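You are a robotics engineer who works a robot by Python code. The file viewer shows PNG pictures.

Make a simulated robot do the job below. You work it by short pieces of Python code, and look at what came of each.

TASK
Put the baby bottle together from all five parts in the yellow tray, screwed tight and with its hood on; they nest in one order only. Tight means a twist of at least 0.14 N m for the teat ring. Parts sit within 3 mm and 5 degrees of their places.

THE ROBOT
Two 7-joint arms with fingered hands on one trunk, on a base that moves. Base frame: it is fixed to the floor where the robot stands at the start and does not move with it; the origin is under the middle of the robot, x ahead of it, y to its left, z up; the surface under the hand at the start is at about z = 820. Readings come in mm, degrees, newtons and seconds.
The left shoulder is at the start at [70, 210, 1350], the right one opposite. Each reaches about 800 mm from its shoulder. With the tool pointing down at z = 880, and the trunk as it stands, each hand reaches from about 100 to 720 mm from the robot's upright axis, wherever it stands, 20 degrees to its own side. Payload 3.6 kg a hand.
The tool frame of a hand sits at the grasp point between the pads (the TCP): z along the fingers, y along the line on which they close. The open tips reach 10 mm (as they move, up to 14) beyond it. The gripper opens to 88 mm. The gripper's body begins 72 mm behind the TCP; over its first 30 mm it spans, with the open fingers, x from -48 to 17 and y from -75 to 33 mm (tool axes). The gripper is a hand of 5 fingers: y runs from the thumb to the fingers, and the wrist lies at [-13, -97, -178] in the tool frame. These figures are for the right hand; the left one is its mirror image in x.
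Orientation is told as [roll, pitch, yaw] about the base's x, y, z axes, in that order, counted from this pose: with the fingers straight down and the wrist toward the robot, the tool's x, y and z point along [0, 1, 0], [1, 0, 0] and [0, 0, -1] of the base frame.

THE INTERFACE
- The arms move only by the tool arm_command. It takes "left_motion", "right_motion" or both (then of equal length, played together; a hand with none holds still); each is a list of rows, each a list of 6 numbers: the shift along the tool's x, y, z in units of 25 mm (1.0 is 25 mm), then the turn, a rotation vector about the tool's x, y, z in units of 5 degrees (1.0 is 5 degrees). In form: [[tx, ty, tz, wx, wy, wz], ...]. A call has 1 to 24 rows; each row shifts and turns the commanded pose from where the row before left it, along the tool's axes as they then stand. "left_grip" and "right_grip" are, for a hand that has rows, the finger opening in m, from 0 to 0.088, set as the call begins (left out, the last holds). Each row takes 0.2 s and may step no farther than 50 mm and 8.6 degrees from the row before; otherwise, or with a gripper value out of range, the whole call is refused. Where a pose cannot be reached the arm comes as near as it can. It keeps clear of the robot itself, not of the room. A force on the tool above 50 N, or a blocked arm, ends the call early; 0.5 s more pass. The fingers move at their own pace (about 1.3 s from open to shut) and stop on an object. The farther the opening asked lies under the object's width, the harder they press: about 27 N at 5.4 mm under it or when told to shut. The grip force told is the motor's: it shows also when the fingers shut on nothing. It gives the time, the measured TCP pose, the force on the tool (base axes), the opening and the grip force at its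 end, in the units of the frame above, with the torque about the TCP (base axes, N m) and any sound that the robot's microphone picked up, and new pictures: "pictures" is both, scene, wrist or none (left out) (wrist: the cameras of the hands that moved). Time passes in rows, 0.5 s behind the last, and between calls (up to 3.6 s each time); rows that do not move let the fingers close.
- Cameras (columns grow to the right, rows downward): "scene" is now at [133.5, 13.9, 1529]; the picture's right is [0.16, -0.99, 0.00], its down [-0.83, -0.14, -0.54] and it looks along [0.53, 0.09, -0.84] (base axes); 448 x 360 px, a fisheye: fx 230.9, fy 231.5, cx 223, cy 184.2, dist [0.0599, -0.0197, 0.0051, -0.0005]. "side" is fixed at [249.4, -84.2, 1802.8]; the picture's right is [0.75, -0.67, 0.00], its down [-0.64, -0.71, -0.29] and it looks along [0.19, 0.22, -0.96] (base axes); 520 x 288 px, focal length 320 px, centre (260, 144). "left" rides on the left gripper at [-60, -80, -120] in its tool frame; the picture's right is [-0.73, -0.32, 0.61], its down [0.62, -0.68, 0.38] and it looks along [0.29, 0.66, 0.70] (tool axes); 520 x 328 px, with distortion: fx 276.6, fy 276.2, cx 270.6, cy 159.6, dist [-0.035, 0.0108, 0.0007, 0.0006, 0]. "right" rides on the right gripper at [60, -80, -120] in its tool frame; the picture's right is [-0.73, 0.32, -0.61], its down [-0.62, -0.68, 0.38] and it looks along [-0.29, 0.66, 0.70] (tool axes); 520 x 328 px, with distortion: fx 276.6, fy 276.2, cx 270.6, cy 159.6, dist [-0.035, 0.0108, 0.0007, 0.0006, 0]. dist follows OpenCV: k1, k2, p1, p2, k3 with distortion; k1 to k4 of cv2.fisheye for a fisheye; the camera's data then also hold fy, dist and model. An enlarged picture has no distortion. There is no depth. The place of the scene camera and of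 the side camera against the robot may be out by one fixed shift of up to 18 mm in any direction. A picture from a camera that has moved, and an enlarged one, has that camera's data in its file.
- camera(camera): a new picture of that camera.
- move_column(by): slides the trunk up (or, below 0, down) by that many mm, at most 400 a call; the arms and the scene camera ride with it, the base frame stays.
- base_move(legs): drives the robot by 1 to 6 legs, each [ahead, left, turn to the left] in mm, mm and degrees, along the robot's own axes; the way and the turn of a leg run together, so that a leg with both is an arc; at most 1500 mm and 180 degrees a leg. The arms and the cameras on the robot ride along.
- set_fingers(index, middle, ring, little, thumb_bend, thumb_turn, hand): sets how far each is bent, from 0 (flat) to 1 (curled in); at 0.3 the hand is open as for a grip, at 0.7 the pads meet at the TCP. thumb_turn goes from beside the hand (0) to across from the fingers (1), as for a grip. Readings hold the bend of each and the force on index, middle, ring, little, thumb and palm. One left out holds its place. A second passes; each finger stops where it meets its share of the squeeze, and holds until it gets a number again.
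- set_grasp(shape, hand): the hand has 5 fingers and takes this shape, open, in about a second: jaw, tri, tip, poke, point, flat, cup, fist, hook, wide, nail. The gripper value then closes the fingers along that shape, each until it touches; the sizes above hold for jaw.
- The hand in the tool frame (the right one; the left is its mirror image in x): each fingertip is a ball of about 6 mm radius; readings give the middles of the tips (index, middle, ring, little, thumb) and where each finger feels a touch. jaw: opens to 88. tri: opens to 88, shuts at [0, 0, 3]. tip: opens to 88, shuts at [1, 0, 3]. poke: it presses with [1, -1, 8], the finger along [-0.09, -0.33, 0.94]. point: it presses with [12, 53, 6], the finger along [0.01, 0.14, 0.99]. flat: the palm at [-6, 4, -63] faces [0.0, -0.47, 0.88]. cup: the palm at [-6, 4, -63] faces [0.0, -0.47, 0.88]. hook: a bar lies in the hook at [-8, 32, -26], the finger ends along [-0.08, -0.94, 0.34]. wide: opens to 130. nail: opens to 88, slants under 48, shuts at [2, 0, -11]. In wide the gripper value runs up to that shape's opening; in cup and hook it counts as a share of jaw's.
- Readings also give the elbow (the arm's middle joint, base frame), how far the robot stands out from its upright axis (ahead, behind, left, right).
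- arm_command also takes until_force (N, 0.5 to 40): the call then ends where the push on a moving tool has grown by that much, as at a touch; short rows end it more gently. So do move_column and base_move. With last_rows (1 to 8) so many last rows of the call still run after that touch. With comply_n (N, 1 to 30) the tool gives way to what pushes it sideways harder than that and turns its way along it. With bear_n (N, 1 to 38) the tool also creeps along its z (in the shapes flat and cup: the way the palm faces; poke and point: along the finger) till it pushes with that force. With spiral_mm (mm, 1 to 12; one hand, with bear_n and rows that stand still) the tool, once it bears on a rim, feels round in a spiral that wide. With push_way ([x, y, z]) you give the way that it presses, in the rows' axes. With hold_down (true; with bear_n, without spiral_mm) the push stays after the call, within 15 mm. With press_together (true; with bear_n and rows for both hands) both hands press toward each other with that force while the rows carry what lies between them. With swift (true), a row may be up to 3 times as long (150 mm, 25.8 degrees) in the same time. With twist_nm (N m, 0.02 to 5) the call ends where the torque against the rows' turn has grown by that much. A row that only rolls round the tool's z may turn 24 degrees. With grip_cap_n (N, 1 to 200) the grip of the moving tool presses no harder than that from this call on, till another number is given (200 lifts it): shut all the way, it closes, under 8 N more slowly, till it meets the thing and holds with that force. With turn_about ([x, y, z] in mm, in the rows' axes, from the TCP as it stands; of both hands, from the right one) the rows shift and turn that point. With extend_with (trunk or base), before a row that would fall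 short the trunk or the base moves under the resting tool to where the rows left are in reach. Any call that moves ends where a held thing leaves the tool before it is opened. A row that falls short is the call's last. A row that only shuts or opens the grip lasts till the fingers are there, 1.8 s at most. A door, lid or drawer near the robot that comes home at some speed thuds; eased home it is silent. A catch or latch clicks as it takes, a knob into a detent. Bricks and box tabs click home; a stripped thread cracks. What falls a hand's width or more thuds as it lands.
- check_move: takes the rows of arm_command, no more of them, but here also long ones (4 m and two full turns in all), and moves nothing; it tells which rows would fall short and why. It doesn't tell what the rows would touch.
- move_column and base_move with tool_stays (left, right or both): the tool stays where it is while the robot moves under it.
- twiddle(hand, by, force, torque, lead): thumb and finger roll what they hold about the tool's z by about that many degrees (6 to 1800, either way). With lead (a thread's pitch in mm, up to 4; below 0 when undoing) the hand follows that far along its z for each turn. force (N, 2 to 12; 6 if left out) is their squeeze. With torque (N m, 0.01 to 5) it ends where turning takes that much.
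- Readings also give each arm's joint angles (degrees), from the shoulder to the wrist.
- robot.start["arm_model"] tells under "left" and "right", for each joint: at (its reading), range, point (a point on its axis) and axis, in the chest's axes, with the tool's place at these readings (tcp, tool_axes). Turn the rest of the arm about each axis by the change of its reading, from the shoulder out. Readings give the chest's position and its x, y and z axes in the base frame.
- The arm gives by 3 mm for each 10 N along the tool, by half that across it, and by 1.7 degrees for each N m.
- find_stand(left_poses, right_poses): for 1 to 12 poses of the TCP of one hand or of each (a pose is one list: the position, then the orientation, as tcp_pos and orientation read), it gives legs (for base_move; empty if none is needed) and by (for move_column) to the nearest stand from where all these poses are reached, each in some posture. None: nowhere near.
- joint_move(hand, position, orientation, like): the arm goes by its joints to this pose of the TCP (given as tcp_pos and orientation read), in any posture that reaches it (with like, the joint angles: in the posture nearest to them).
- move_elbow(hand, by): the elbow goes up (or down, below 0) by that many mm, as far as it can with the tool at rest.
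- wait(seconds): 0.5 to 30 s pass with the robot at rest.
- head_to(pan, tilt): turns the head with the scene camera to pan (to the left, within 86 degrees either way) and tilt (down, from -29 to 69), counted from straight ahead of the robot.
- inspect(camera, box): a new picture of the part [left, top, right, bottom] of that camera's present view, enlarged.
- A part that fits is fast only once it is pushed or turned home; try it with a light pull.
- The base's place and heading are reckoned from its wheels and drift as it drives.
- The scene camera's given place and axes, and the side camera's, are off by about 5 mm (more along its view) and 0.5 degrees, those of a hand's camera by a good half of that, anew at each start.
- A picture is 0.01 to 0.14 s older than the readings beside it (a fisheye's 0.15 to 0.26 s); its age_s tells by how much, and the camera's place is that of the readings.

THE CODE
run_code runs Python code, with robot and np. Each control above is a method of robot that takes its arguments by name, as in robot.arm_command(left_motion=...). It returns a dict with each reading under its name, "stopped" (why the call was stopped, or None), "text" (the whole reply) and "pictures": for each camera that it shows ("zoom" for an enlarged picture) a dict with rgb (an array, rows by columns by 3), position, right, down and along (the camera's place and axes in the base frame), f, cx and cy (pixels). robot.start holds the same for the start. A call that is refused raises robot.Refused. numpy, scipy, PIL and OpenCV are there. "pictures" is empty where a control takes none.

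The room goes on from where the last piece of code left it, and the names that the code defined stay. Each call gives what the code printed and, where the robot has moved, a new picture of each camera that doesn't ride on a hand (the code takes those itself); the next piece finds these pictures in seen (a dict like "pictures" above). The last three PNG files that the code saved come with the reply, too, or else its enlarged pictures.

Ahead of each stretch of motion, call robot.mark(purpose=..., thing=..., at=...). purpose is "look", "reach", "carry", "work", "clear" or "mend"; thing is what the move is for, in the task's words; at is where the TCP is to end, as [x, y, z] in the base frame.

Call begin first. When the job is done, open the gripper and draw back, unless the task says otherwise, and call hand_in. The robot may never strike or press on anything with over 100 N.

Request:
begin()

```text
The code runs in /workdir/runs/start0.
time_s: 0.0
left_tcp_pos: [433.3, 333.4, 1134.6]
left_orientation: [-0.1, 0.0, 0.1]
left_force: [-0.1, 0.0, -0.9]
left_wrist_torque: [0.0, 0.01, 0.02]
left_finger_gap: 87.5
left_gripper_force: 0.1
left_shape: jaw
left_bend: [0.3, 0.3, 0.3, 0.3, 0.3, 0.97]
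left_finger forces: [0.0, 0.1, 0.0, 0.0, 0.0, 0.0]
left_fingertips: [[-4.6, 48.3, 1.7], [7.8, 50.6, 3.2], [22.9, 50.6, -0.3], [35.7, 48.2, -16.2], [-0.7, -50.3, 1.5]]
left_joint angles: [-4.7, 78.1, 3.0, 131.5, 55.2, -68.4, 43.6]
left_elbow: [94.4, 511.4, 1287.8]
right_tcp_pos: [491.3, -153.6, 1180.1]
right_orientation: [0.0, 0.2, -0.1]
right_force: [-0.4, 0.2, 0.2]
right_wrist_torque: [0.01, 0.0, -0.01]
right_finger_gap: 87.5
right_gripper_force: 0.1
right_shape: jaw
right_bend: [0.3, 0.3, 0.3, 0.3, 0.3, 0.97]
right_finger forces: [0.0, 0.0, 0.1, 0.0, 0.0, 0.0]
right_fingertips: [[4.7, 49.5, 1.7], [-9.1, 50.1, 3.0], [-22.7, 50.6, 0.3], [-36.4, 47.7, -15.7], [0.7, -49.8, 0.8]]
right_joint angles: [93.1, 52.7, -91.8, 125.7, 56.0, -79.5, 76.7]
right_elbow: [279.9, -437.0, 1360.4]
trunk travel left (down, up): [-886.0, 54.0]
robot x, y, heading: [1.2, 2.7, 0.1]
stands out: [555.0, 267.0, 585.0, 498.0]
chest position: [3.0, 0.7, 1350.2]
chest axes: [[1.0, 0.0, -0.0021], [0.0, 1.0, -0.0006], [0.0021, 0.0006, 1.0]]
head pan, tilt: [9.2, 57.3]
at 0 s; pictures: scene, side
```

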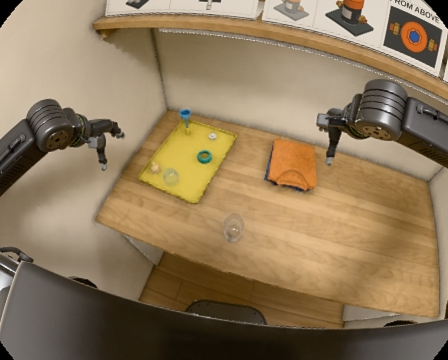

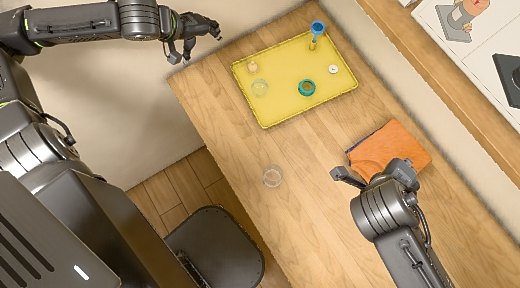

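```python
from PIL import Image
import json
print(robot.start.keys())
print(robot.start["arm_model"])
def save(p,name,scale=1):
    im=Image.fromarray(p['rgb'])
    if scale!=1: im=im.resize((int(im.width*scale),int(im.height*scale)),Image.LANCZOS)
    im.save(name)
r=robot.inspect(camera='scene',box=[130,100,250,210]); z1=r['pictures']['zoom']; print({k:v for k,v in z1.items() if k!='rgb'}, z1['rgb'].shape); save(z1,'a.png')
r=robot.inspect(camera='side',box=[225,10,365,135]); z2=r['pictures']['zoom']; print({k:v for k,v in z2.items() if k!='rgb'}, z2['rgb'].shape); save(z2,'b.png')
r=robot.inspect(camera='scene',box=[205,200,265,255]); z3=r['pictures']['zoom']; save(z3,'c.png')
```

```text
dict_keys(['stopped', 'text', 'time_s', 'left_tcp_pos', 'left_orientation', 'left_force', 'left_wrist_torque', 'left_finger_gap', 'left_gripper_force', 'left_shape', 'left_bend', 'left_finger forces', 'left_fingertips', 'left_joint angles', 'left_elbow', 'right_tcp_pos', 'right_orientation', 'right_force', 'right_wrist_torque', 'right_finger_gap', 'right_gripper_force', 'right_shape', 'right_bend', 'right_finger forces', 'right_fingertips', 'right_joint angles', 'right_elbow', 'trunk travel left (down, up)', 'robot x, y, heading', 'stands out', 'chest position', 'chest axes', 'head pan, tilt', 'pictures', 'arm_model'])
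{'left': {'at': [-4.71, 78.1, 2.96, 131.52, 55.16, -68.41, 43.56], 'range': [[-66.0, 170.0], [-23.0, 147.0], [-147.0, 147.0], [2.0, 144.0], [-164.0, 164.0], [-81.0, 81.0], [-172.0, 172.0]], 'point': [[67.1, 141.6, 0.4], [67.1, 209.5, 0.4], [65.6, 299.6, -18.5], [91.1, 510.0, -63.4], [180.8, 471.9, -57.8], [331.2, 345.0, -35.3], [364.4, 345.0, -79.1]], 'axis': [[0.0, -1.0, -0.0006], [0.9968, 0.0, -0.08], [0.0165, -0.9786, 0.2051], [-0.0268, -0.2054, -0.9783], [-0.7592, 0.6408, -0.1138], [-0.549, -0.7245, -0.4169], [-0.6044, -0.0005, 0.7967]], 'slides': [False, False, False, False, False, False, False], 'tcp': [428.6, 332.5, -212.8], 'tool_axes': [[0.0, 1.0, 0.0006], [1.0, 0.0, 0.0032], [0.0032, 0.0006, -1.0]]}, 'right': {'at': [93.1, 52.65, -91.8, 125.73, 56.01, -79.47, 76.7], 'range': [[-66.0, 170.0], [-23.0, 147.0], [-147.0, 147.0], [2.0, 144.0], [-164.0, 164.0], [-81.0, 81.0], [-172.0, 172.0]], 'point': [[67.1, -143.1, 0.2], [67.1, -211.1, 0.2], [122.8, -284.2, 3.3], [276.0, -437.3, 10.9], [331.1, -356.6, 11.1], [388.8, -167.2, 9.4], [422.1, -167.3, -34.4]], 'axis': [[0.0, -1.0, -0.0006], [0.0562, 0.0006, -0.9984], [0.6057, -0.795, 0.0337], [-0.0313, 0.0185, 0.9993], [0.2918, 0.9564, -0.0085], [0.7751, -0.2312, 0.588], [0.6043, -0.0003, -0.7968]], 'slides': [False, False, False, False, False, False, False], 'tcp': [486.3, -154.7, -168.1], 'tool_axes': [[0.0012, 1.0, 0.0005], [1.0, -0.0012, 0.0031], [0.0031, 0.0005, -1.0]]}}
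{'position': array([ 133.5,   13.9, 1529. ]), 'right': array([ 1.607e-01, -9.870e-01,  2.000e-04]), 'down': array([-0.8318, -0.1355, -0.5382]), 'along': array([ 0.5312,  0.0863, -0.8428]), 'f': 798.5, 'cx': 350.5, 'cy': 335.6, 'age_s': 0.171} (448, 448, 3)
{'position': array([ 249.4,  -84.2, 1802.8]), 'right': array([ 0.7451, -0.667 ,  0.    ]), 'down': array([-0.6382, -0.7129, -0.2905]), 'along': array([ 0.1937,  0.2164, -0.9569]), 'f': 737.6, 'cx': 179.4, 'cy': 308.7, 'age_s': 0.089} (288, 520, 3)
at 0 s; pictures: a.png, b.png, c.png
```

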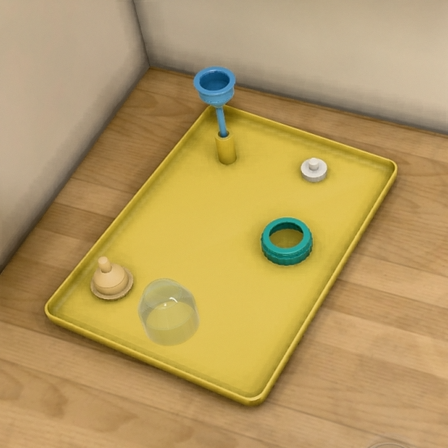

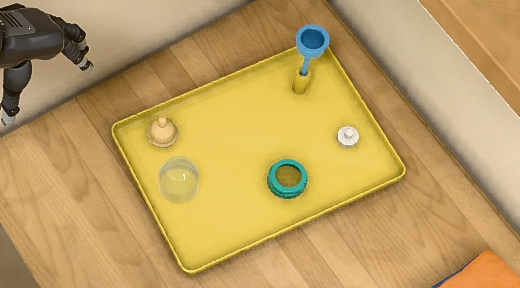

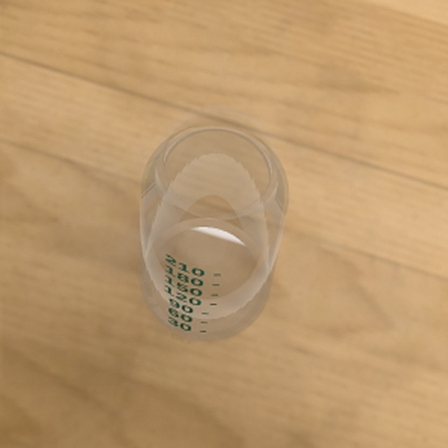

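```python
def zoom(cam,box):
    return robot.inspect(camera=cam,box=list(box))['pictures']['zoom']
Z={}
sc={'vent':(187,122),'ins':(213,136),'ring':(204,157),'teat':(155,168),'hood':(171,177),'bottle':(233,228)}
sd={'vent':(316,37),'ins':(334,69),'ring':(307,88),'teat':(253,67),'hood':(260,88),'bottle':(272,177)}
ims=[]
for k,(u,v) in sc.items():
    h=19 if k in('vent','bottle') else 13
    Z['sc',k]=zoom('scene',[u-h,v-h,u+h,v+h])
for k,(u,v) in sd.items():
    h=20 if k in('vent','bottle') else 14
    Z['sd',k]=zoom('side',[u-h,v-h,u+h,v+h])
def sheet(ps,name,n=3):
    w=max(p['rgb'].shape[1] for p in ps); h=max(p['rgb'].shape[0] for p in ps)
    m=(len(ps)+n-1)//n
    im=Image.new('RGB',(w*n,h*m))
    for i,p in enumerate(ps): im.paste(Image.fromarray(p['rgb']),((i%n)*w,(i//n)*h))
    im.save(name)
sheet([Z['sc',k] for k in sc],'a.png'); sheet([Z['sd',k] for k in sd],'b.png')
for k,p in Z.items(): print(k,p['rgb'].shape,p['f'],p['cx'],p['cy'],p['along'])
```

```text
('sc', 'vent') (448, 448, 3) 1671.2 495.8 690.3 [ 0.5312  0.0863 -0.8428]
('sc', 'ins') (448, 448, 3) 1671.2 298.0 577.7 [ 0.5312  0.0863 -0.8428]
('sc', 'ring') (448, 448, 3) 1671.2 362.7 422.0 [ 0.5312  0.0863 -0.8428]
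('sc', 'teat') (448, 448, 3) 1671.2 731.1 345.1 [ 0.5312  0.0863 -0.8428]
('sc', 'hood') (448, 448, 3) 1671.2 607.1 277.2 [ 0.5312  0.0863 -0.8428]
('sc', 'bottle') (448, 448, 3) 1671.2 149.6 -98.9 [ 0.5312  0.0863 -0.8428]
('sd', 'vent') (288, 520, 3) 2304.9 -143.2 914.4 [ 0.1937  0.2164 -0.9569]
('sd', 'ins') (288, 520, 3) 3292.8 -501.1 915.4 [ 0.1937  0.2164 -0.9569]
('sd', 'ring') (288, 520, 3) 3292.8 -223.4 720.0 [ 0.1937  0.2164 -0.9569]
('sd', 'teat') (288, 520, 3) 3292.8 332.0 936.0 [ 0.1937  0.2164 -0.9569]
('sd', 'hood') (288, 520, 3) 3292.8 260.0 720.0 [ 0.1937  0.2164 -0.9569]
('sd', 'bottle') (288, 520, 3) 2304.9 173.6 -93.6 [ 0.1937  0.2164 -0.9569]
at 0 s; pictures: a.png, b.png
```

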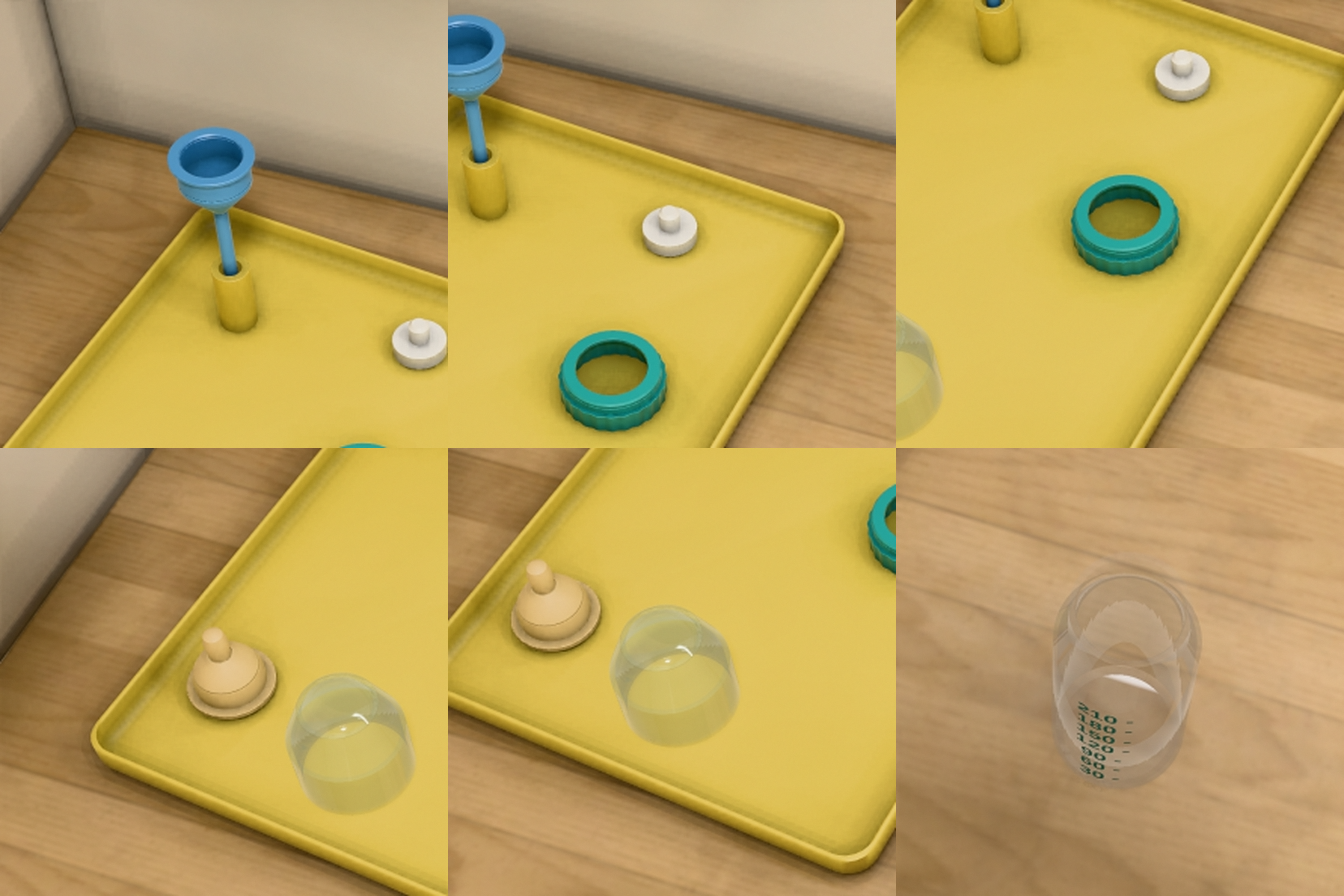

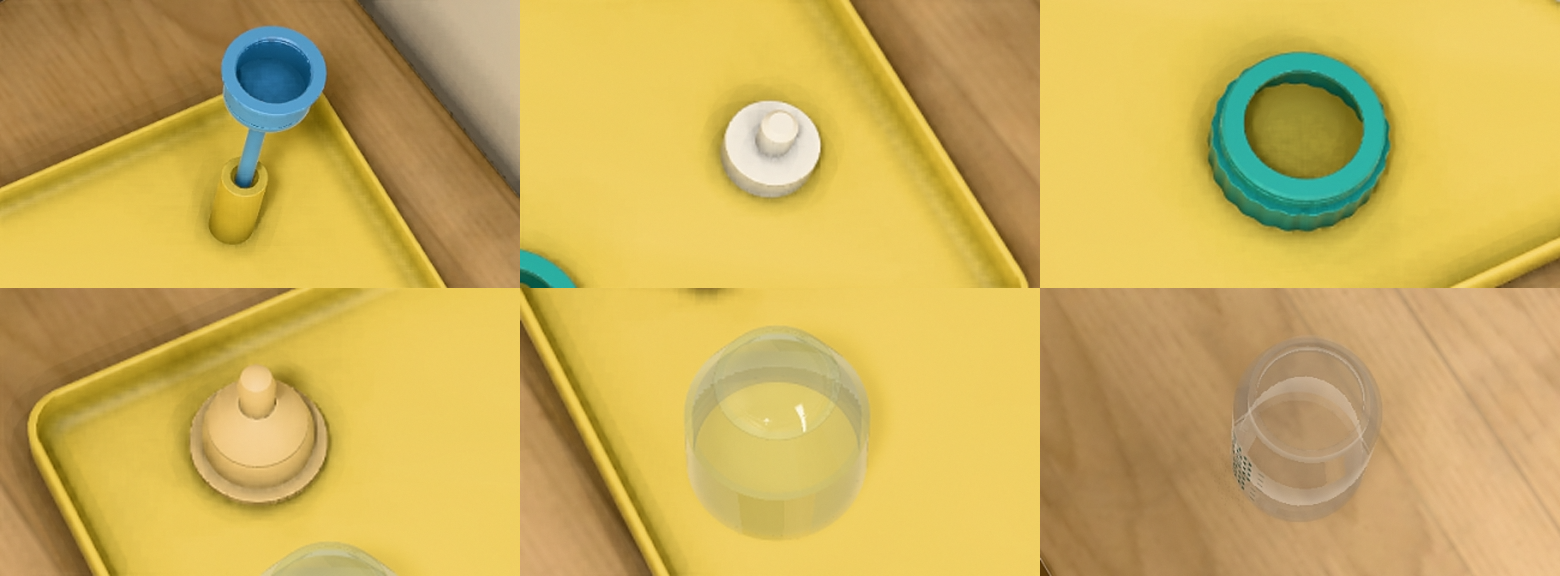

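```python
L0=robot.camera(camera='left')['pictures']['left']; R0=robot.camera(camera='right')['pictures']['right']
print({k:v for k,v in L0.items() if k!='rgb'}); print({k:v for k,v in R0.items() if k!='rgb'})
save(L0,'a.png',2); save(R0,'b.png',2)
import cv2
def ray(p,u,v):
    if p.get('dist') is not None and np.any(p.get('dist')):
        K=np.array([[p['f'],0,p['cx']],[0,p.get('fy',p['f']),p['cy']],[0,0,1.]])
        pt=np.array([[[u,v]]],float)
        if 'fish' in str(p.get('model')): x,y=cv2.fisheye.undistortPoints(pt,K,np.array(p['dist'],float))[0,0]
        else: x,y=cv2.undistortPoints(pt,K,np.array(p['dist'],float))[0,0]
    else: x,y=(u-p['cx'])/p['f'],(v-p['cy'])/p['f']
    d=x*np.array(p['right'])+y*np.array(p['down'])+np.array(p['along'])
    return np.array(p['position'],float),d/np.linalg.norm(d)
def proj(p,P):
    P=np.atleast_2d(np.array(P,float))-p['position']
    c=np.stack([P@p['right'],P@p['down'],P@p['along']],1)
    if p.get('dist') is not None and np.any(p.get('dist')):
        K=np.array([[p['f'],0,p['cx']],[0,p.get('fy',p['f']),p['cy']],[0,0,1.]])
        if 'fish' in str(p.get('model')): return cv2.fisheye.projectPoints(c[None],np.zeros(3),np.zeros(3),K,np.array(p['dist'],float))[0][0]
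        return cv2.projectPoints(c,np.zeros(3),np.zeros(3),K,np.array(p['dist'],float))[0][:,0]
    return np.stack([p['cx']+p['f']*c[:,0]/c[:,2],p['cy']+p['f']*c[:,1]/c[:,2]],1)
def tri(*rs):
    A=np.zeros((3,3));b=np.zeros(3)
    for o,d in rs:
        M=np.eye(3)-np.outer(d,d);A+=M;b+=M@o
    P=np.linalg.solve(A,b)
    return P,[float(np.linalg.norm(np.cross(P-o,d))) for o,d in rs]
def onz(p,u,v,z):
    o,d=ray(p,u,v); return o+d*(z-o[2])/d[2]
np.set_printoptions(precision=1,suppress=True)
pts={'vent':((211,153),(274,71)),'ins':((669-448,213),(779-520,127)),'ring':((1124-896,212),(1305-1040,126)),'teat':((213,635-448),(257,378-288)),'bottle':((1130-896,617-448),(1307-1040,398-288))}
for k,(a,b) in pts.items():
    print(k,tri(ray(Z['sc',k],*a),ray(Z['sd',k],*b)))
```

```text
{'position': array([ 354.6,  275.1, 1254.2]), 'right': array([-0.3235, -0.7263, -0.6065]), 'down': array([-0.681 ,  0.6237, -0.3837]), 'along': array([ 0.657 ,  0.2889, -0.6963]), 'f': 276.6, 'cx': 270.6, 'cy': 159.6, 'fy': 276.2, 'dist': array([-0.035 ,  0.0108,  0.0007,  0.0006,  0.    ]), 'model': 'radial', 'age_s': 0.055}
{'position': array([ 412.3,  -94.2, 1299.3]), 'right': array([ 0.3217, -0.7269,  0.6068]), 'down': array([-0.6835, -0.6217, -0.3825]), 'along': array([ 0.6553, -0.2916, -0.6968]), 'f': 276.6, 'cx': 270.6, 'cy': 159.6, 'fy': 276.2, 'dist': array([-0.035 ,  0.0108,  0.0007,  0.0006,  0.    ]), 'model': 'radial', 'age_s': 0.044}
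vent (array([829.7, 283.4, 924.5]), [0.4761838616759276, 0.4761838616758025])
ins (array([823.3, 172.8, 820. ]), [1.1711844624743037, 1.171184462474321])
ring (array([706.6, 183.2, 816.1]), [1.049505252452798, 1.0495052524528061])
teat (array([621.5, 367.8, 839.2]), [0.9215460793364387, 0.921546079336535])
bottle (array([397.5,  25.9, 927.7]), [2.6861981694979247, 2.68619816949793])
at 0 s; pictures: a.png, b.png
```

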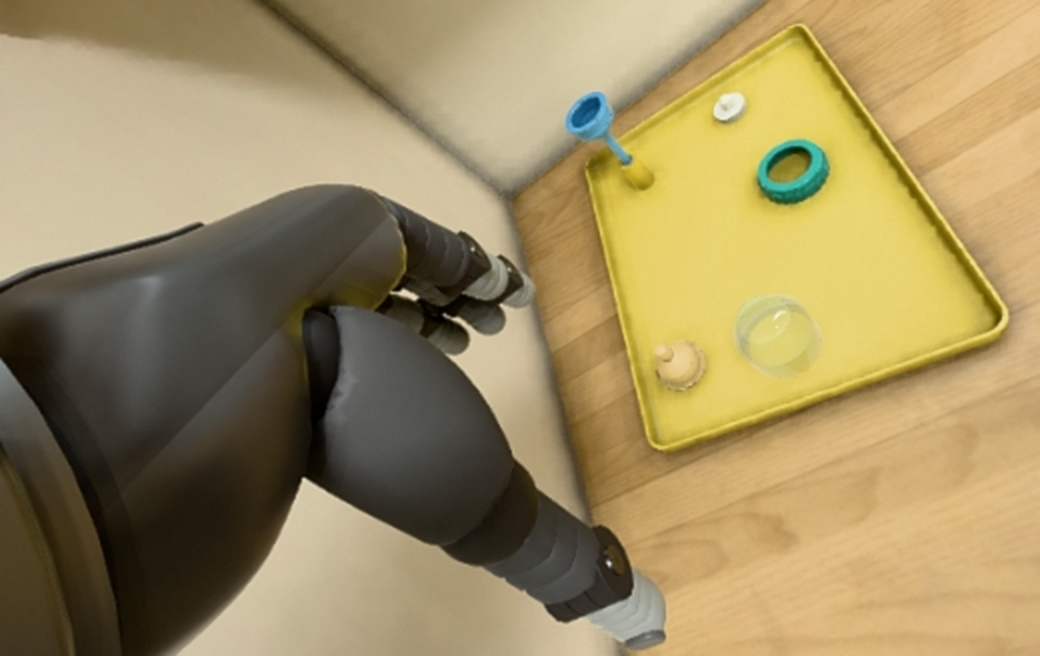

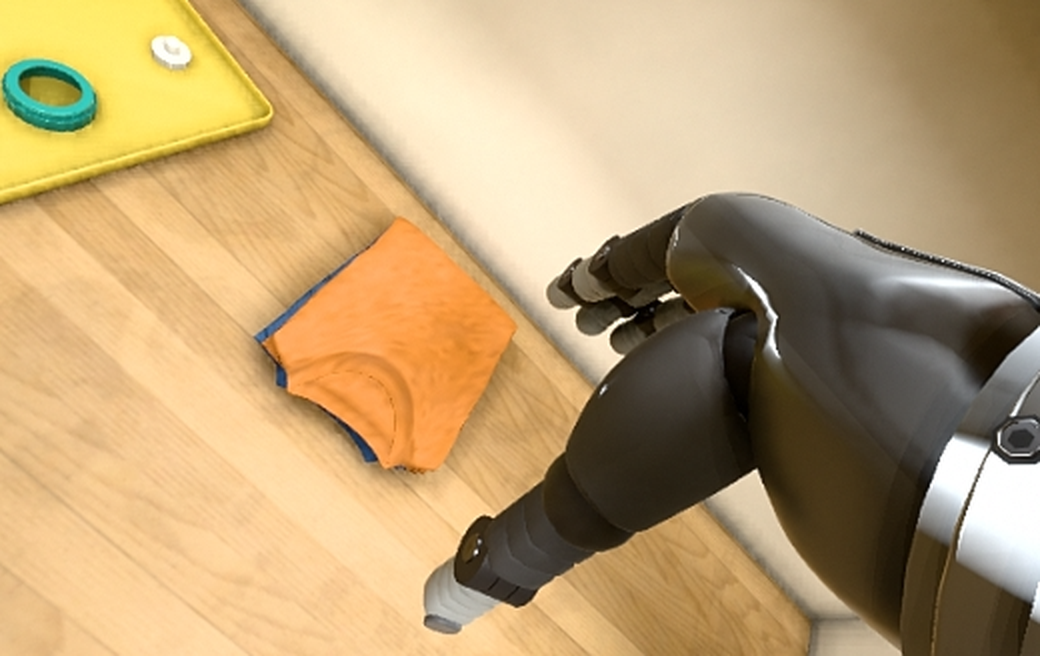

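```python
lf={'vent':(303,68),'ins':(365,54),'ring':(397,86),'teat':(340,182),'hood':(389,168)}
for k,(u,v) in lf.items():
    h={'vent':32,'hood':30}.get(k,26)
    Z['L',k]=zoom('left',[u-h*1.58,v-h,u+h*1.58,v+h])
Z['R','ring']=zoom('right',[0,20,82,72]); Z['R','ins']=zoom('right',[45,0,127,52])
sheet([Z['L',k] for k in lf]+[Z['R','ring'],Z['R','ins']],'a.png',3)
for k,p in Z.items():
    if k[0] in 'LR': print(k,p['rgb'].shape,p['f'],p['cx'],p['cy'],p['along'])
```

```text
('L', 'vent') (327, 520, 3) 1388.3 95.8 627.4 [ 0.7  0.3 -0.7]
('L', 'ins') (327, 520, 3) 1684.1 -321.5 814.7 [ 0.7  0.3 -0.7]
('L', 'ring') (327, 520, 3) 1695.1 -523.2 620.9 [ 0.7  0.3 -0.7]
('L', 'teat') (327, 520, 3) 1731.3 -176.2 22.5 [ 0.7  0.3 -0.7]
('L', 'hood') (327, 520, 3) 1490.3 -383.1 118.3 [ 0.7  0.3 -0.7]
('R', 'ring') (327, 520, 3) 1652.4 1667.1 861.7 [ 0.7 -0.3 -0.7]
('R', 'ins') (327, 520, 3) 1647.2 1384.8 979.1 [ 0.7 -0.3 -0.7]
at 0 s; pictures: a.png
```

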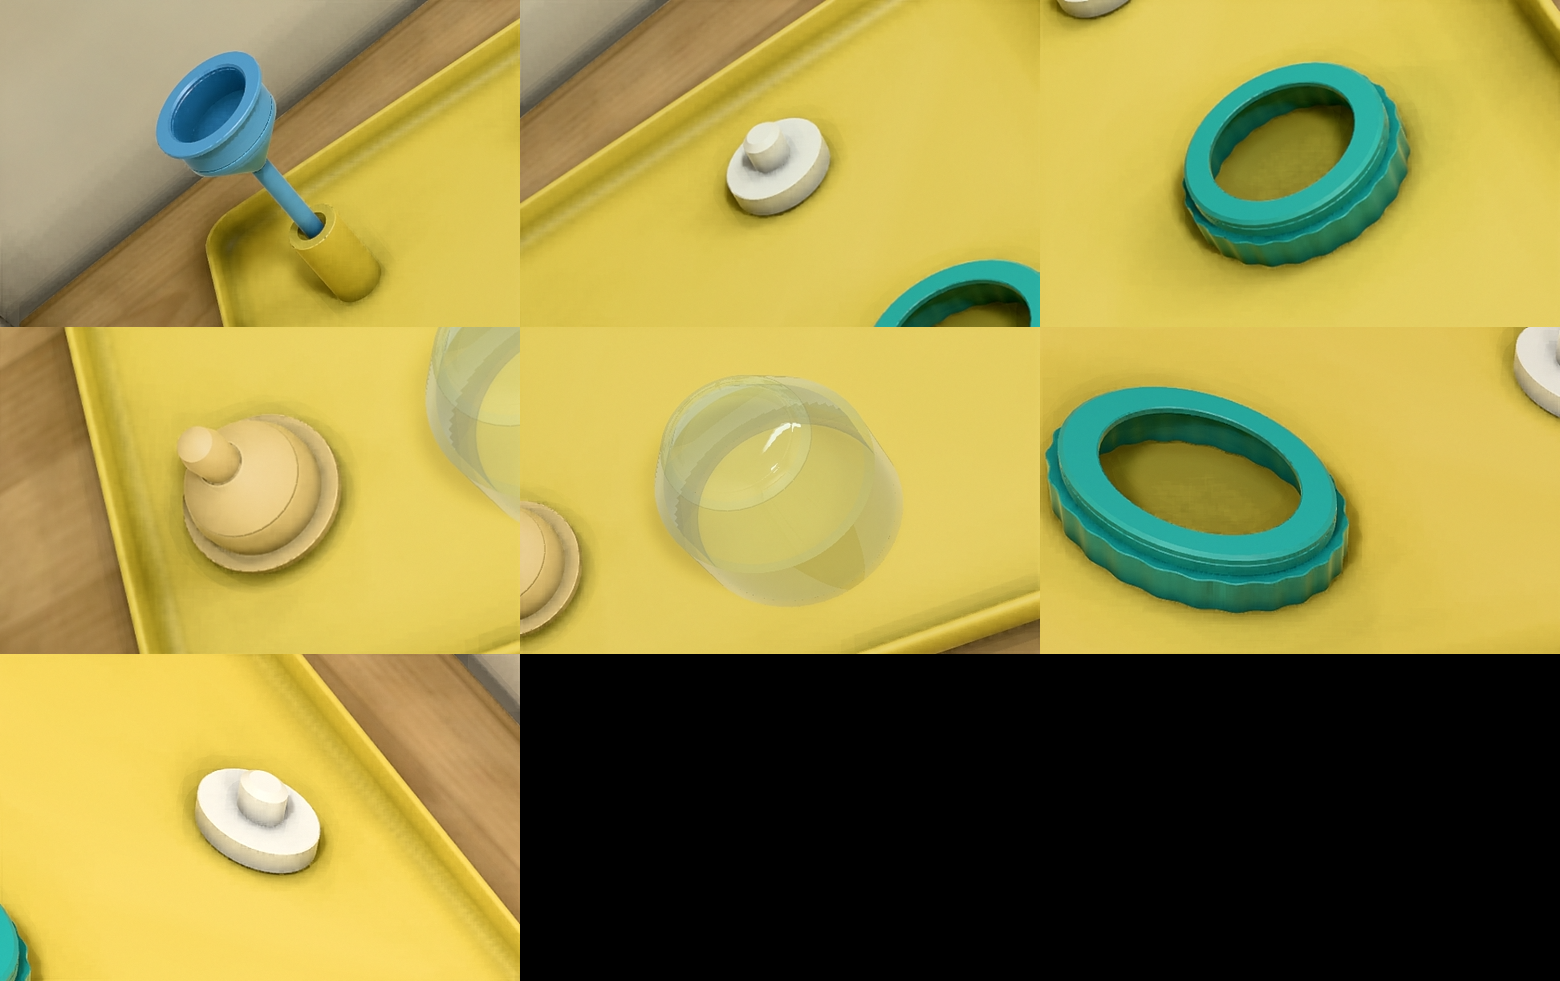

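```python
ptsL={'vent':(210,104),'ins':(763-520,136),'ring':(1286-1040,142),'teat':(196,443-327)}
ptsR={'ring':(1198-1040,470-327),'ins':(263,783-654)}
for k in ptsR: print(k,tri(ray(Z['L',k],*ptsL[k]),ray(Z['R',k],*ptsR[k])))
for k in ptsL: print(k,'L+side',tri(ray(Z['L',k],*ptsL[k]),ray(Z['sd',k],*pts[k][1])),'L+scene',tri(ray(Z['L',k],*ptsL[k]),ray(Z['sc',k],*pts[k][0])))
from scipy.spatial.transform import Rotation as Rot
R0m=np.array([[0,1,0],[1,0,0],[0,0,-1.]]).T
def Rof(o): return Rot.from_euler('xyz',o,degrees=True).as_matrix()@R0m
def oof(R): return Rot.from_matrix(R@R0m.T).as_euler('xyz',degrees=True)
S=robot.start
def tips(s,h): return np.array(s[h+'_tcp_pos'])+np.array(s[h+'_fingertips'])@Rof(s[h+'_orientation']).T
Z['sc','lh']=zoom('scene',[85,115,140,175]); Z['sc','rh']=zoom('scene',[305,105,360,170]); Z['sd','lh']=zoom('side',[160,10,235,70]); Z['sd','rh']=zoom('side',[320,155,390,200])
from PIL import ImageDraw
def draw(p,Ps=(),lines=(),s=1,col='red'):
    im=Image.fromarray(p['rgb'])
    if s!=1: im=im.resize((im.width*s,im.height*s),Image.LANCZOS)
    d=ImageDraw.Draw(im)
    for P in Ps:
        u,v=(proj(p,P)[0]+0.5)*s-0.5; d.line([u-5,v,u+5,v],fill=col); d.line([u,v-5,u,v+5],fill=col)
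    for l in lines:
        for u,v in (proj(p,l)+0.5)*s-0.5: d.point([u,v],fill=col)
    return {'rgb':np.array(im)}
sheet([draw(Z['sc','lh'],tips(S,'left')),draw(Z['sc','rh'],tips(S,'right')),draw(Z['sd','lh'],tips(S,'left')),draw(Z['sd','rh'],tips(S,'right'))],'a.png',2)
sheet([draw(L0,tips(S,'left'),s=2)],'b.png',1)
```

```text
ring (array([685.9, 173. , 847.9]), [0.4710007110000648, 0.4710007109998998])
ins (array([800.2, 163.6, 850.7]), [0.09945458022883831, 0.09945458022901647])
vent L+side (array([815.4, 273.7, 943.6]), [2.305961356024733, 2.3059613560247096]) L+scene (array([800.3, 271.8, 951. ]), [0.8901238118352846, 0.8901238118351471])
ins L+side (array([804. , 164.4, 849.9]), [2.3552214307786805, 2.355221430778706]) L+scene (array([792.5, 164.7, 854.7]), [2.3949090199332304, 2.3949090199331113])
ring L+side (array([689.6, 173.9, 846.9]), [3.111653860413944, 3.111653860413856]) L+scene (array([680.3, 174.1, 851.2]), [1.7971071025358338, 1.7971071025360355])
teat L+side (array([608. , 352.8, 868.2]), [2.7611047096223933, 2.7611047096223835]) L+scene (array([600.7, 350.3, 871.8]), [2.01931156898543, 2.01931156898522])
at 0 s; pictures: a.png, b.png
```

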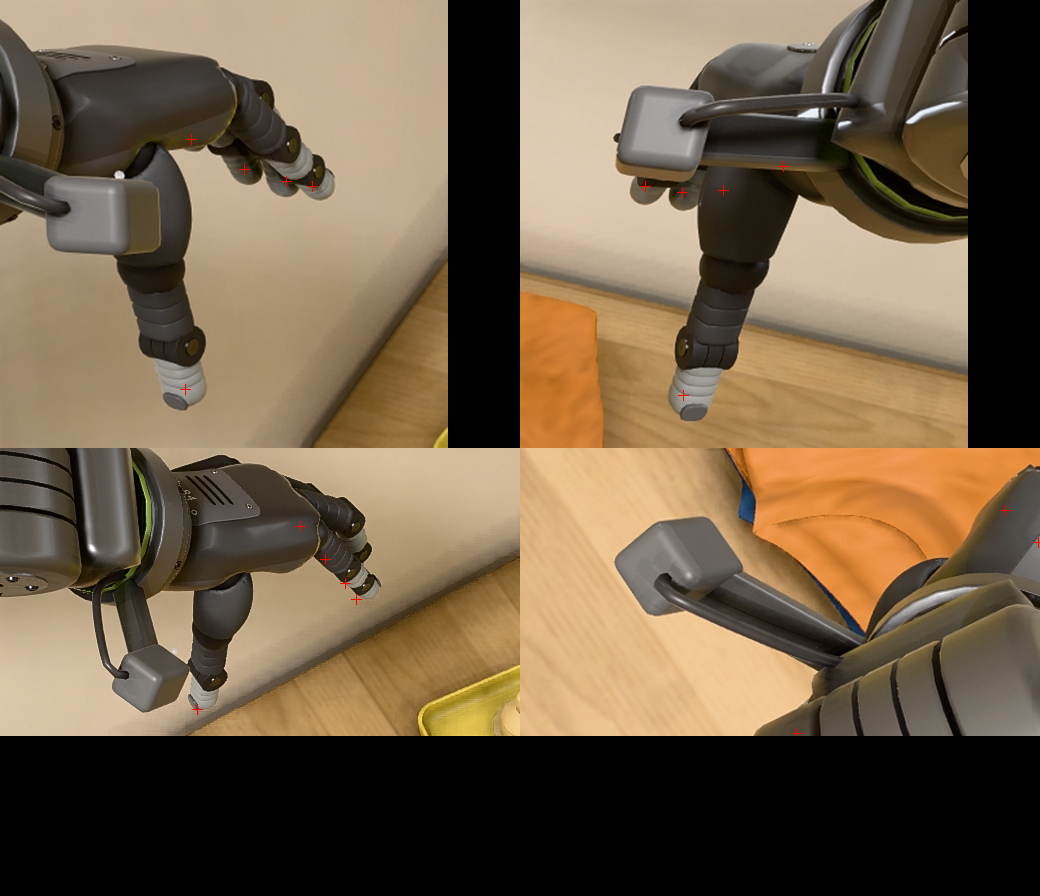

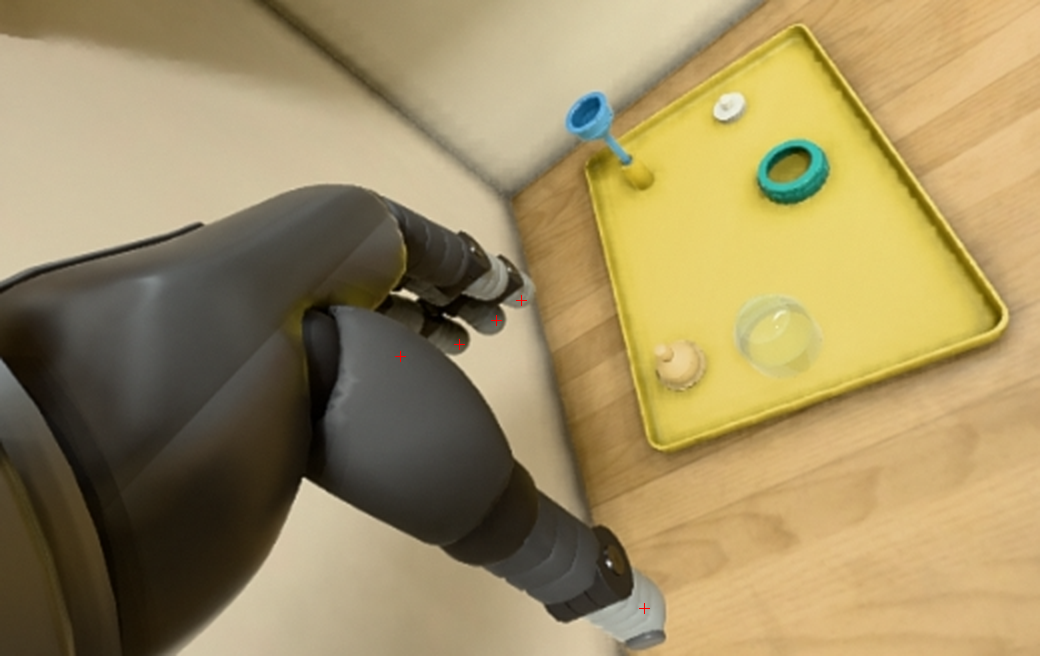

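```python
SC0=robot.camera(camera='scene')['pictures']['scene']; SD0=robot.camera(camera='side')['pictures']['side']
Z['sc','cloth']=zoom('scene',[255,130,325,200]); Z['sd','cloth']=zoom('side',[330,110,440,175]); Z['R','cloth']=zoom('right',[100,95,290,245])
Z['L','tray']=zoom('left',[200,0,520,235]); Z['R','tray']=zoom('right',[0,0,165,105])
Z['sd','tray']=z2; Z['sc','tray']=z1
def up(p,s): return draw(p,s=s)
sheet([up(Z['sc','cloth'],2),up(Z['sd','cloth'],2)],'a.png',2)
sheet([up(Z['R','cloth'],2),up(Z['R','tray'],2)],'b.png',1)
save(Z['L','tray'],'c.png',2)
```

```text
at 0 s; pictures: b.png, c.png
```

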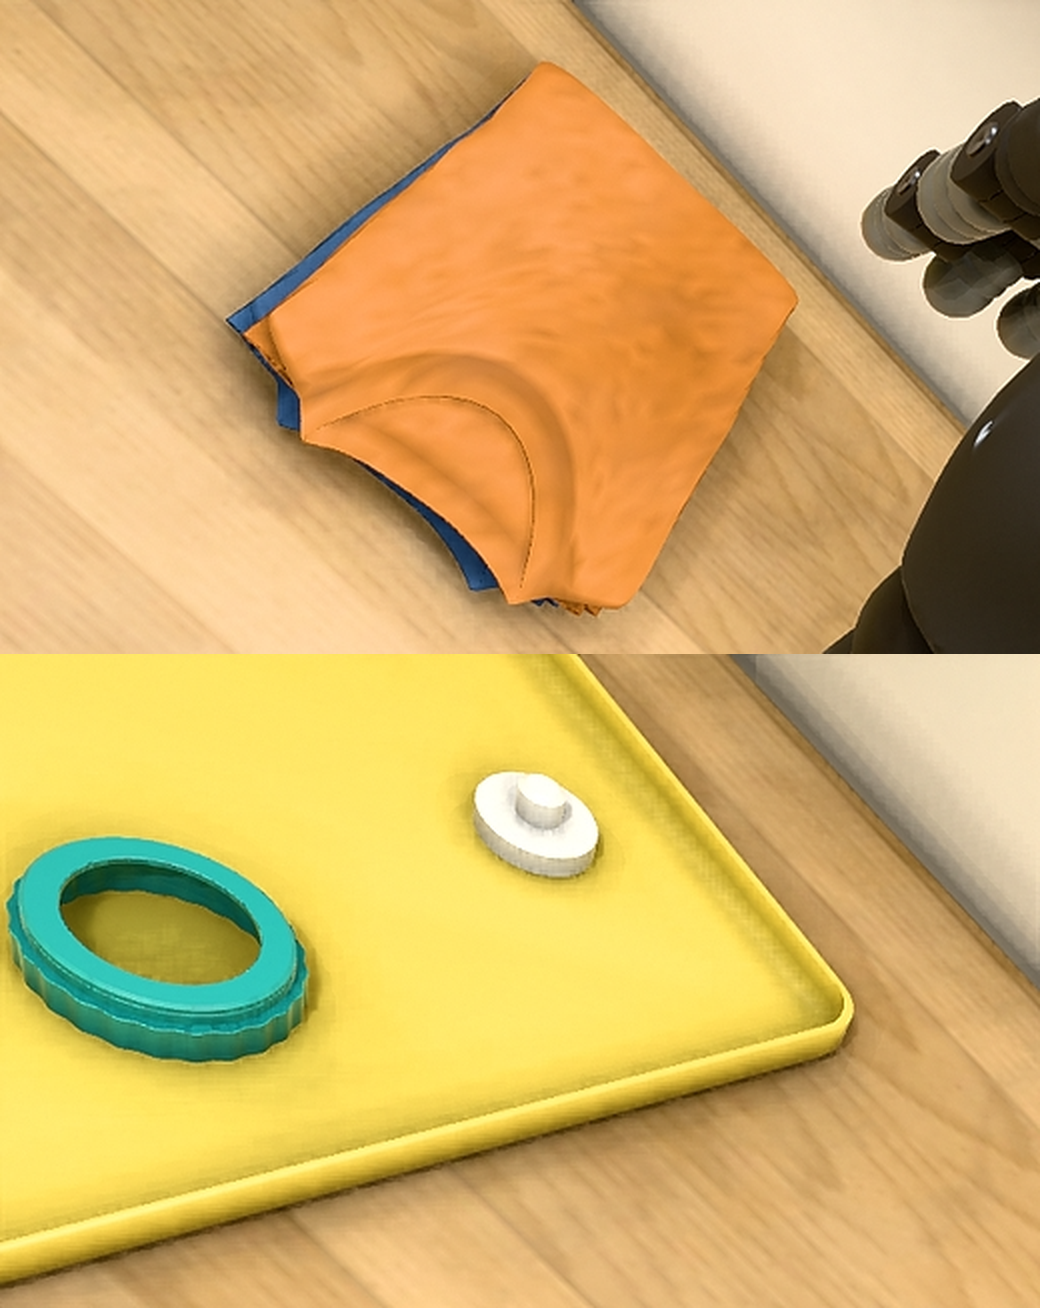

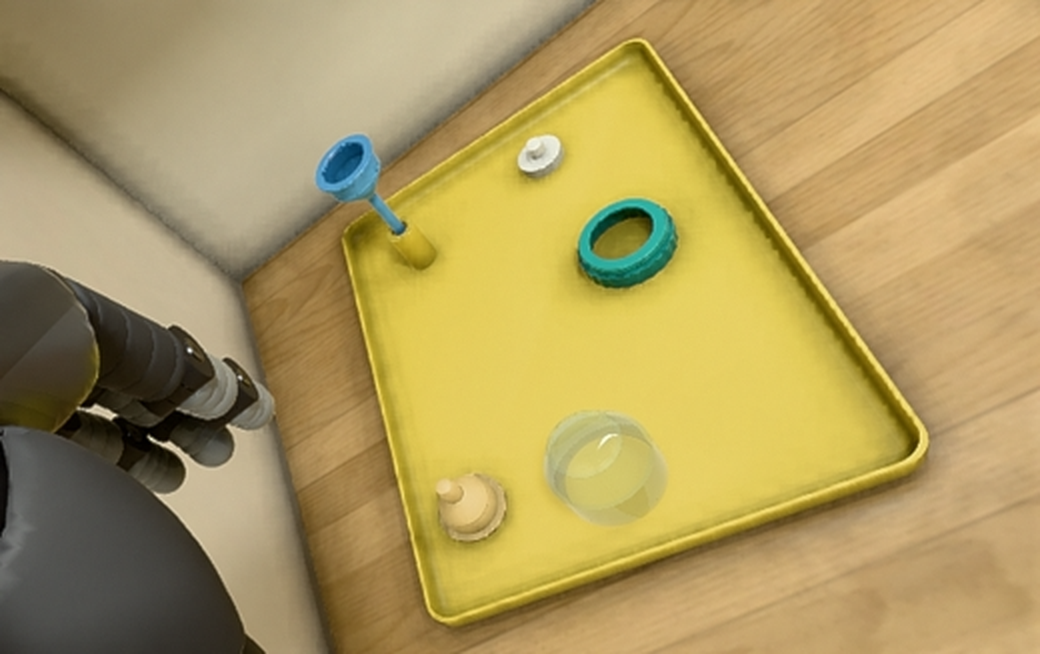

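View /workdir/runs/start0/a.png

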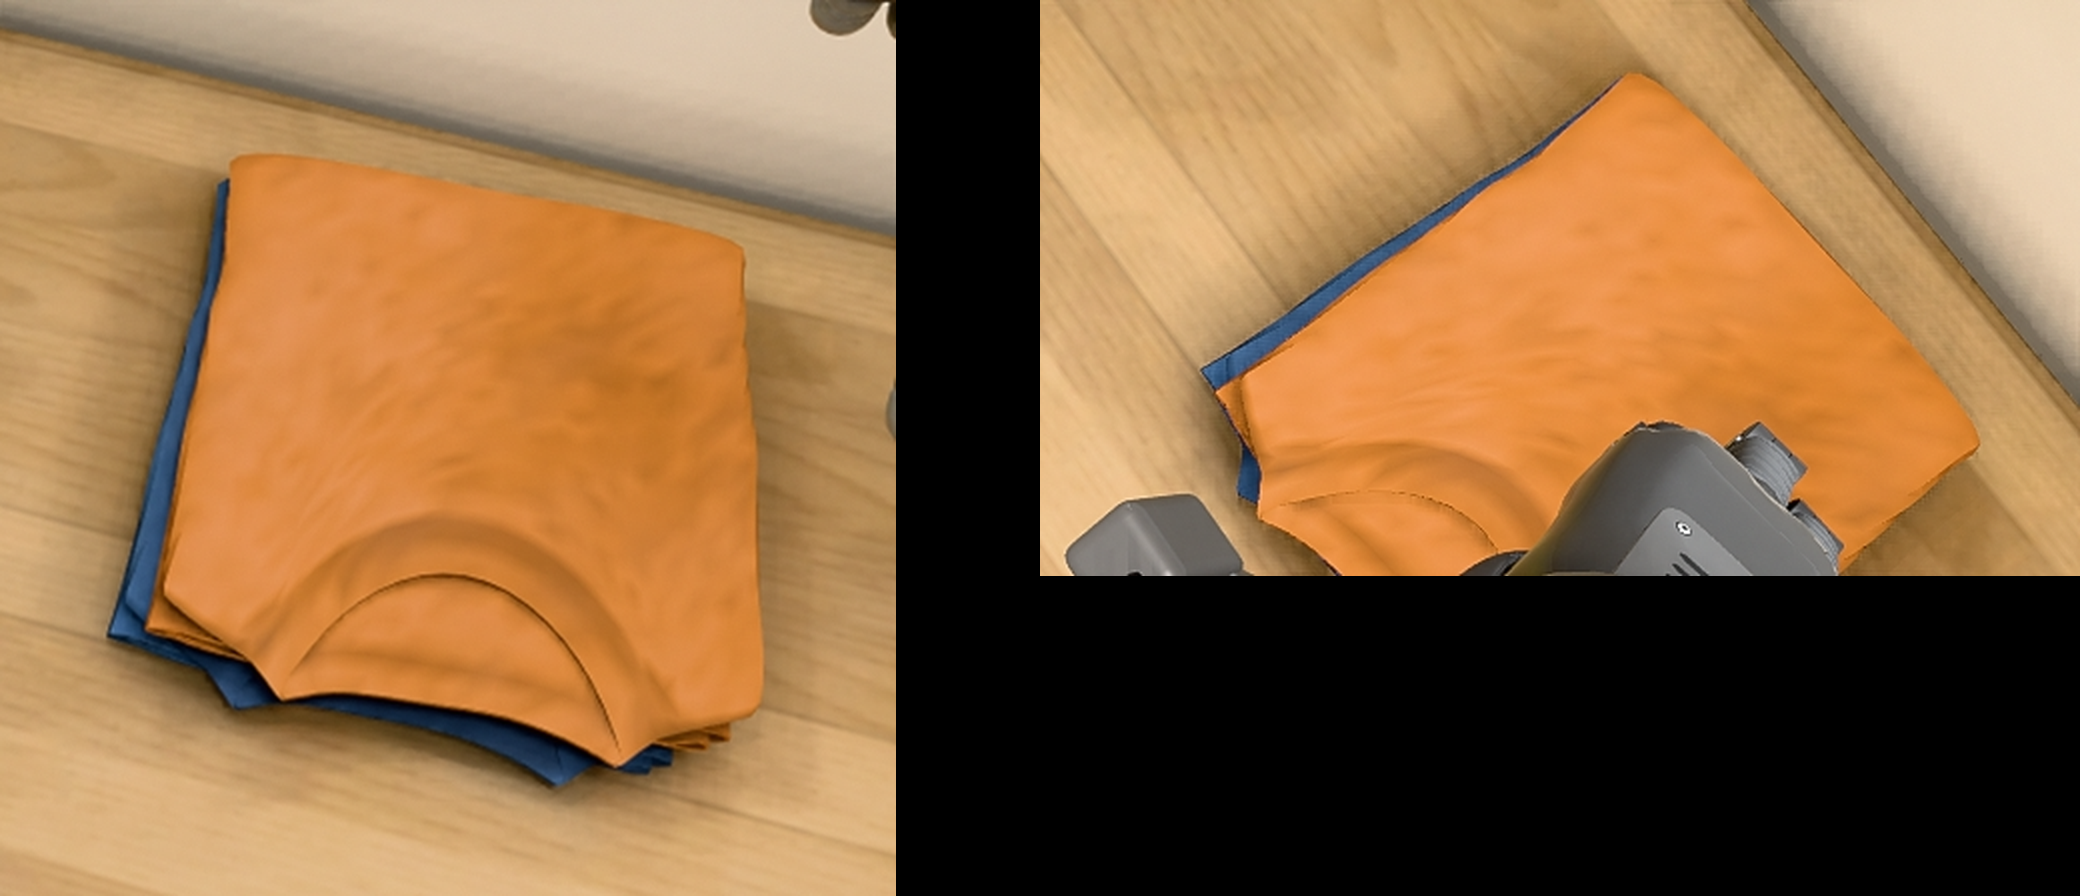

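```python
from scipy.optimize import least_squares
h2=lambda u,v:((u+0.5)/2-0.5,(v+0.5)/2-0.5)
obs=[]
def ob(n,cam,p,uv): obs.append((n,cam,p,uv))
for k in ['vent','ins','ring','teat']:
    ob(k,'sc',Z['sc',k],pts[k][0]); ob(k,'sd',Z['sd',k],pts[k][1]); ob(k,'L',Z['L',k],ptsL[k])
    if k in ptsR: ob(k,'R',Z['R',k],ptsR[k])
ob('hold','sc',Z['sc','vent'],(231,271)); ob('hold','sd',Z['sd','vent'],(245,178)); ob('hold','L',Z['L','vent'],(312,226))
for n,a,b,c in [('c1',(108,636),(161,370),(226,320)),('c2',(281,699),(220,519),(302,440)),('c3',(620,766),None,(513,604)),('c4',(234,708),(199,494),(279,426)),('c5',(554,786),None,(470,589))]:
    ob(n,'sc',Z['sc','cloth'],h2(*a)); ob(n,'R',Z['R','cloth'],h2(*c))
    if b: ob(n,'sd',Z['sd','cloth'],h2(*b))
ob('t1','sc',z1,(258,400)); ob('t1','sd',z2,(187,271)); ob('t1','L',Z['L','tray'],h2(924,450))
ob('t2','sc',z1,(47,310)); ob('t2','sd',z2,(113,125)); ob('t2','L',Z['L','tray'],h2(437,621))
ob('t3','sc',z1,(395,164)); ob('t3','sd',z2,(404,175)); ob('t3','L',Z['L','tray'],h2(641,41)); ob('t3','R',Z['R','tray'],h2(849,1016-654))
known={'lth':tips(S,'left')[4],'lix':tips(S,'left')[0],'rth':tips(S,'right')[4],'rix':tips(S,'right')[0]}
ob('lth','sc',Z['sc','lh'],(183,390)); ob('lix','sc',Z['sc','lh'],(319,184)); ob('rth','sc',Z['sc','rh'],(692-520,400)); ob('rix','sc',Z['sc','rh'],(646-520,190))
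ob('lth','sd',Z['sd','lh'],(205,699-448)); ob('lix','sd',Z['sd','lh'],(371,588-448))
def corr(p,x):
    q=dict(p); Rm=Rot.from_rotvec(np.radians(x[3:6])).as_matrix()
    Rc=np.stack([p['right'],p['down'],p['along']],1)
    q['position']=np.array(p['position'])+Rc@x[:3]+(x[6:9] if len(x)>6 else 0)
    Rn=Rc@Rm; q['right'],q['down'],q['along']=Rn.T
    return q
names=sorted({o[0] for o in obs}); cams=['sc','sd','L','R']
P0=np.array([known[n] if n in known else tri(*[ray(o[2],*o[3]) for o in obs if o[0]==n])[0] for n in names])
def unpack(x):
    C={c:np.r_[x[6*i:6*i+6],x[24:27] if c in('sc','sd') else np.zeros(3)] for i,c in enumerate(cams)}
    return C,dict(zip(names,x[27:].reshape(-1,3)))
def res(x):
    C,P=unpack(x); r=[]
    for n,c,p,uv in obs:
        q=corr(p,C[c]); e=(proj(q,P[n])[0]-uv)/p['f']*np.linalg.norm(P[n]-q['position'])
        r+=list(e/(1.5 if n[0]=='t' and n!='teat' or n in known else 0.6))
    for i,c in enumerate(cams):
        s=np.array([3,3,5,.35,.35,.35])*(1 if i<2 else .6); r+=list(x[6*i:6*i+6]/s)
    r+=list(x[24:27]/9)
    for n in known: r+=list((P[n]-known[n])/1.0)
    return np.array(r)
sol=least_squares(res,np.r_[np.zeros(27),P0.ravel()])
C,P=unpack(sol.x); np.set_printoptions(precision=2)
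print(C); print(P); print(sol.cost)
cov=np.linalg.inv(sol.jac.T@sol.jac); print(dict(zip(names,np.sqrt(np.diag(cov))[27:].reshape(-1,3))))
sc=lambda p:corr(p,C['sc']); sdc=lambda p:corr(p,C['sd'])
print('bottle',tri(ray(sc(Z['sc','bottle']),*pts['bottle'][0]),ray(sdc(Z['sd','bottle']),*pts['bottle'][1])))
for uv in [(96,218),(200,262),(430,316),(168,111),(430,182)]: print(uv,onz(sc(SC0),*uv,820))
save(SC0,'a.png',3); save(SD0,'b.png',3)
```

```text
{'sc': array([ 0.69, -0.52,  0.26,  0.36,  0.15,  0.01, -2.65,  3.28, -2.42]), 'sd': array([-1.3 ,  0.01,  1.35, -0.25,  0.12, -0.32, -2.65,  3.28, -2.42]), 'L': array([-0.34,  0.47,  1.19, -0.16,  0.02, -0.06,  0.  ,  0.  ,  0.  ]), 'R': array([-0.04,  0.5 , -2.77,  0.03, -0.13, -0.06,  0.  ,  0.  ,  0.  ])}
{'c1': array([624.67, -59.96, 824.44]), 'c2': array([ 591.91, -110.12,  850.18]), 'c3': array([ 586.89, -211.29,  846.16]), 'c4': array([ 600.47, -100.22,  828.79]), 'c5': array([ 590.33, -198.11,  825.27]), 'hold': array([805.93, 274.12, 868.96]), 'ins': array([797.82, 166.06, 850.96]), 'lix': array([ 482.56,  328.26, 1133.07]), 'lth': array([ 382.84,  332.94, 1133.35]), 'ring': array([683.81, 175.33, 848.71]), 'rix': array([ 540.72, -148.56, 1177.93]), 'rth': array([ 441.12, -153.19, 1179.32]), 't1': array([482.75, 164.57, 839.7 ]), 't2': array([552.83, 407.12, 836.59]), 't3': array([812.61,  69.69, 843.95]), 'teat': array([600.54, 350.9 , 873.3 ]), 'vent': array([805.62, 274.09, 947.69])}
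22.484379924839814
{'c1': array([3.06, 1.35, 4.97]), 'c2': array([2.92, 1.5 , 4.92]), 'c3': array([3.48, 2.4 , 6.02]), 'c4': array([2.99, 1.49, 5.1 ]), 'c5': array([3.44, 2.28, 6.09]), 'hold': array([3.96, 1.92, 4.28]), 'ins': array([3.73, 1.46, 4.16]), 'lix': array([0.86, 0.86, 0.91]), 'lth': array([0.85, 0.88, 0.93]), 'ring': array([2.91, 1.36, 3.97]), 'rix': array([0.94, 0.88, 0.92]), 'rth': array([0.93, 0.89, 0.94]), 't1': array([2.11, 1.36, 4.66]), 't2': array([3.74, 3.81, 7.45]), 't3': array([4.12, 1.42, 4.55]), 'teat': array([2.74, 2.23, 4.35]), 'vent': array([3.67, 1.81, 3.57])}
bottle (array([390.58,  25.37, 944.89]), [0.5948644649369246, 0.5948644649369592])
(96, 218) [365.6  519.55 820.  ]
(200, 262) [291.06 112.42 820.  ]
(430, 316) [ 151.84 -727.43  820.  ]
(168, 111) [956.84 417.9  820.  ]
(430, 182) [ 756.54 -897.36  820.  ]
at 0 s; pictures: a.png, b.png
```

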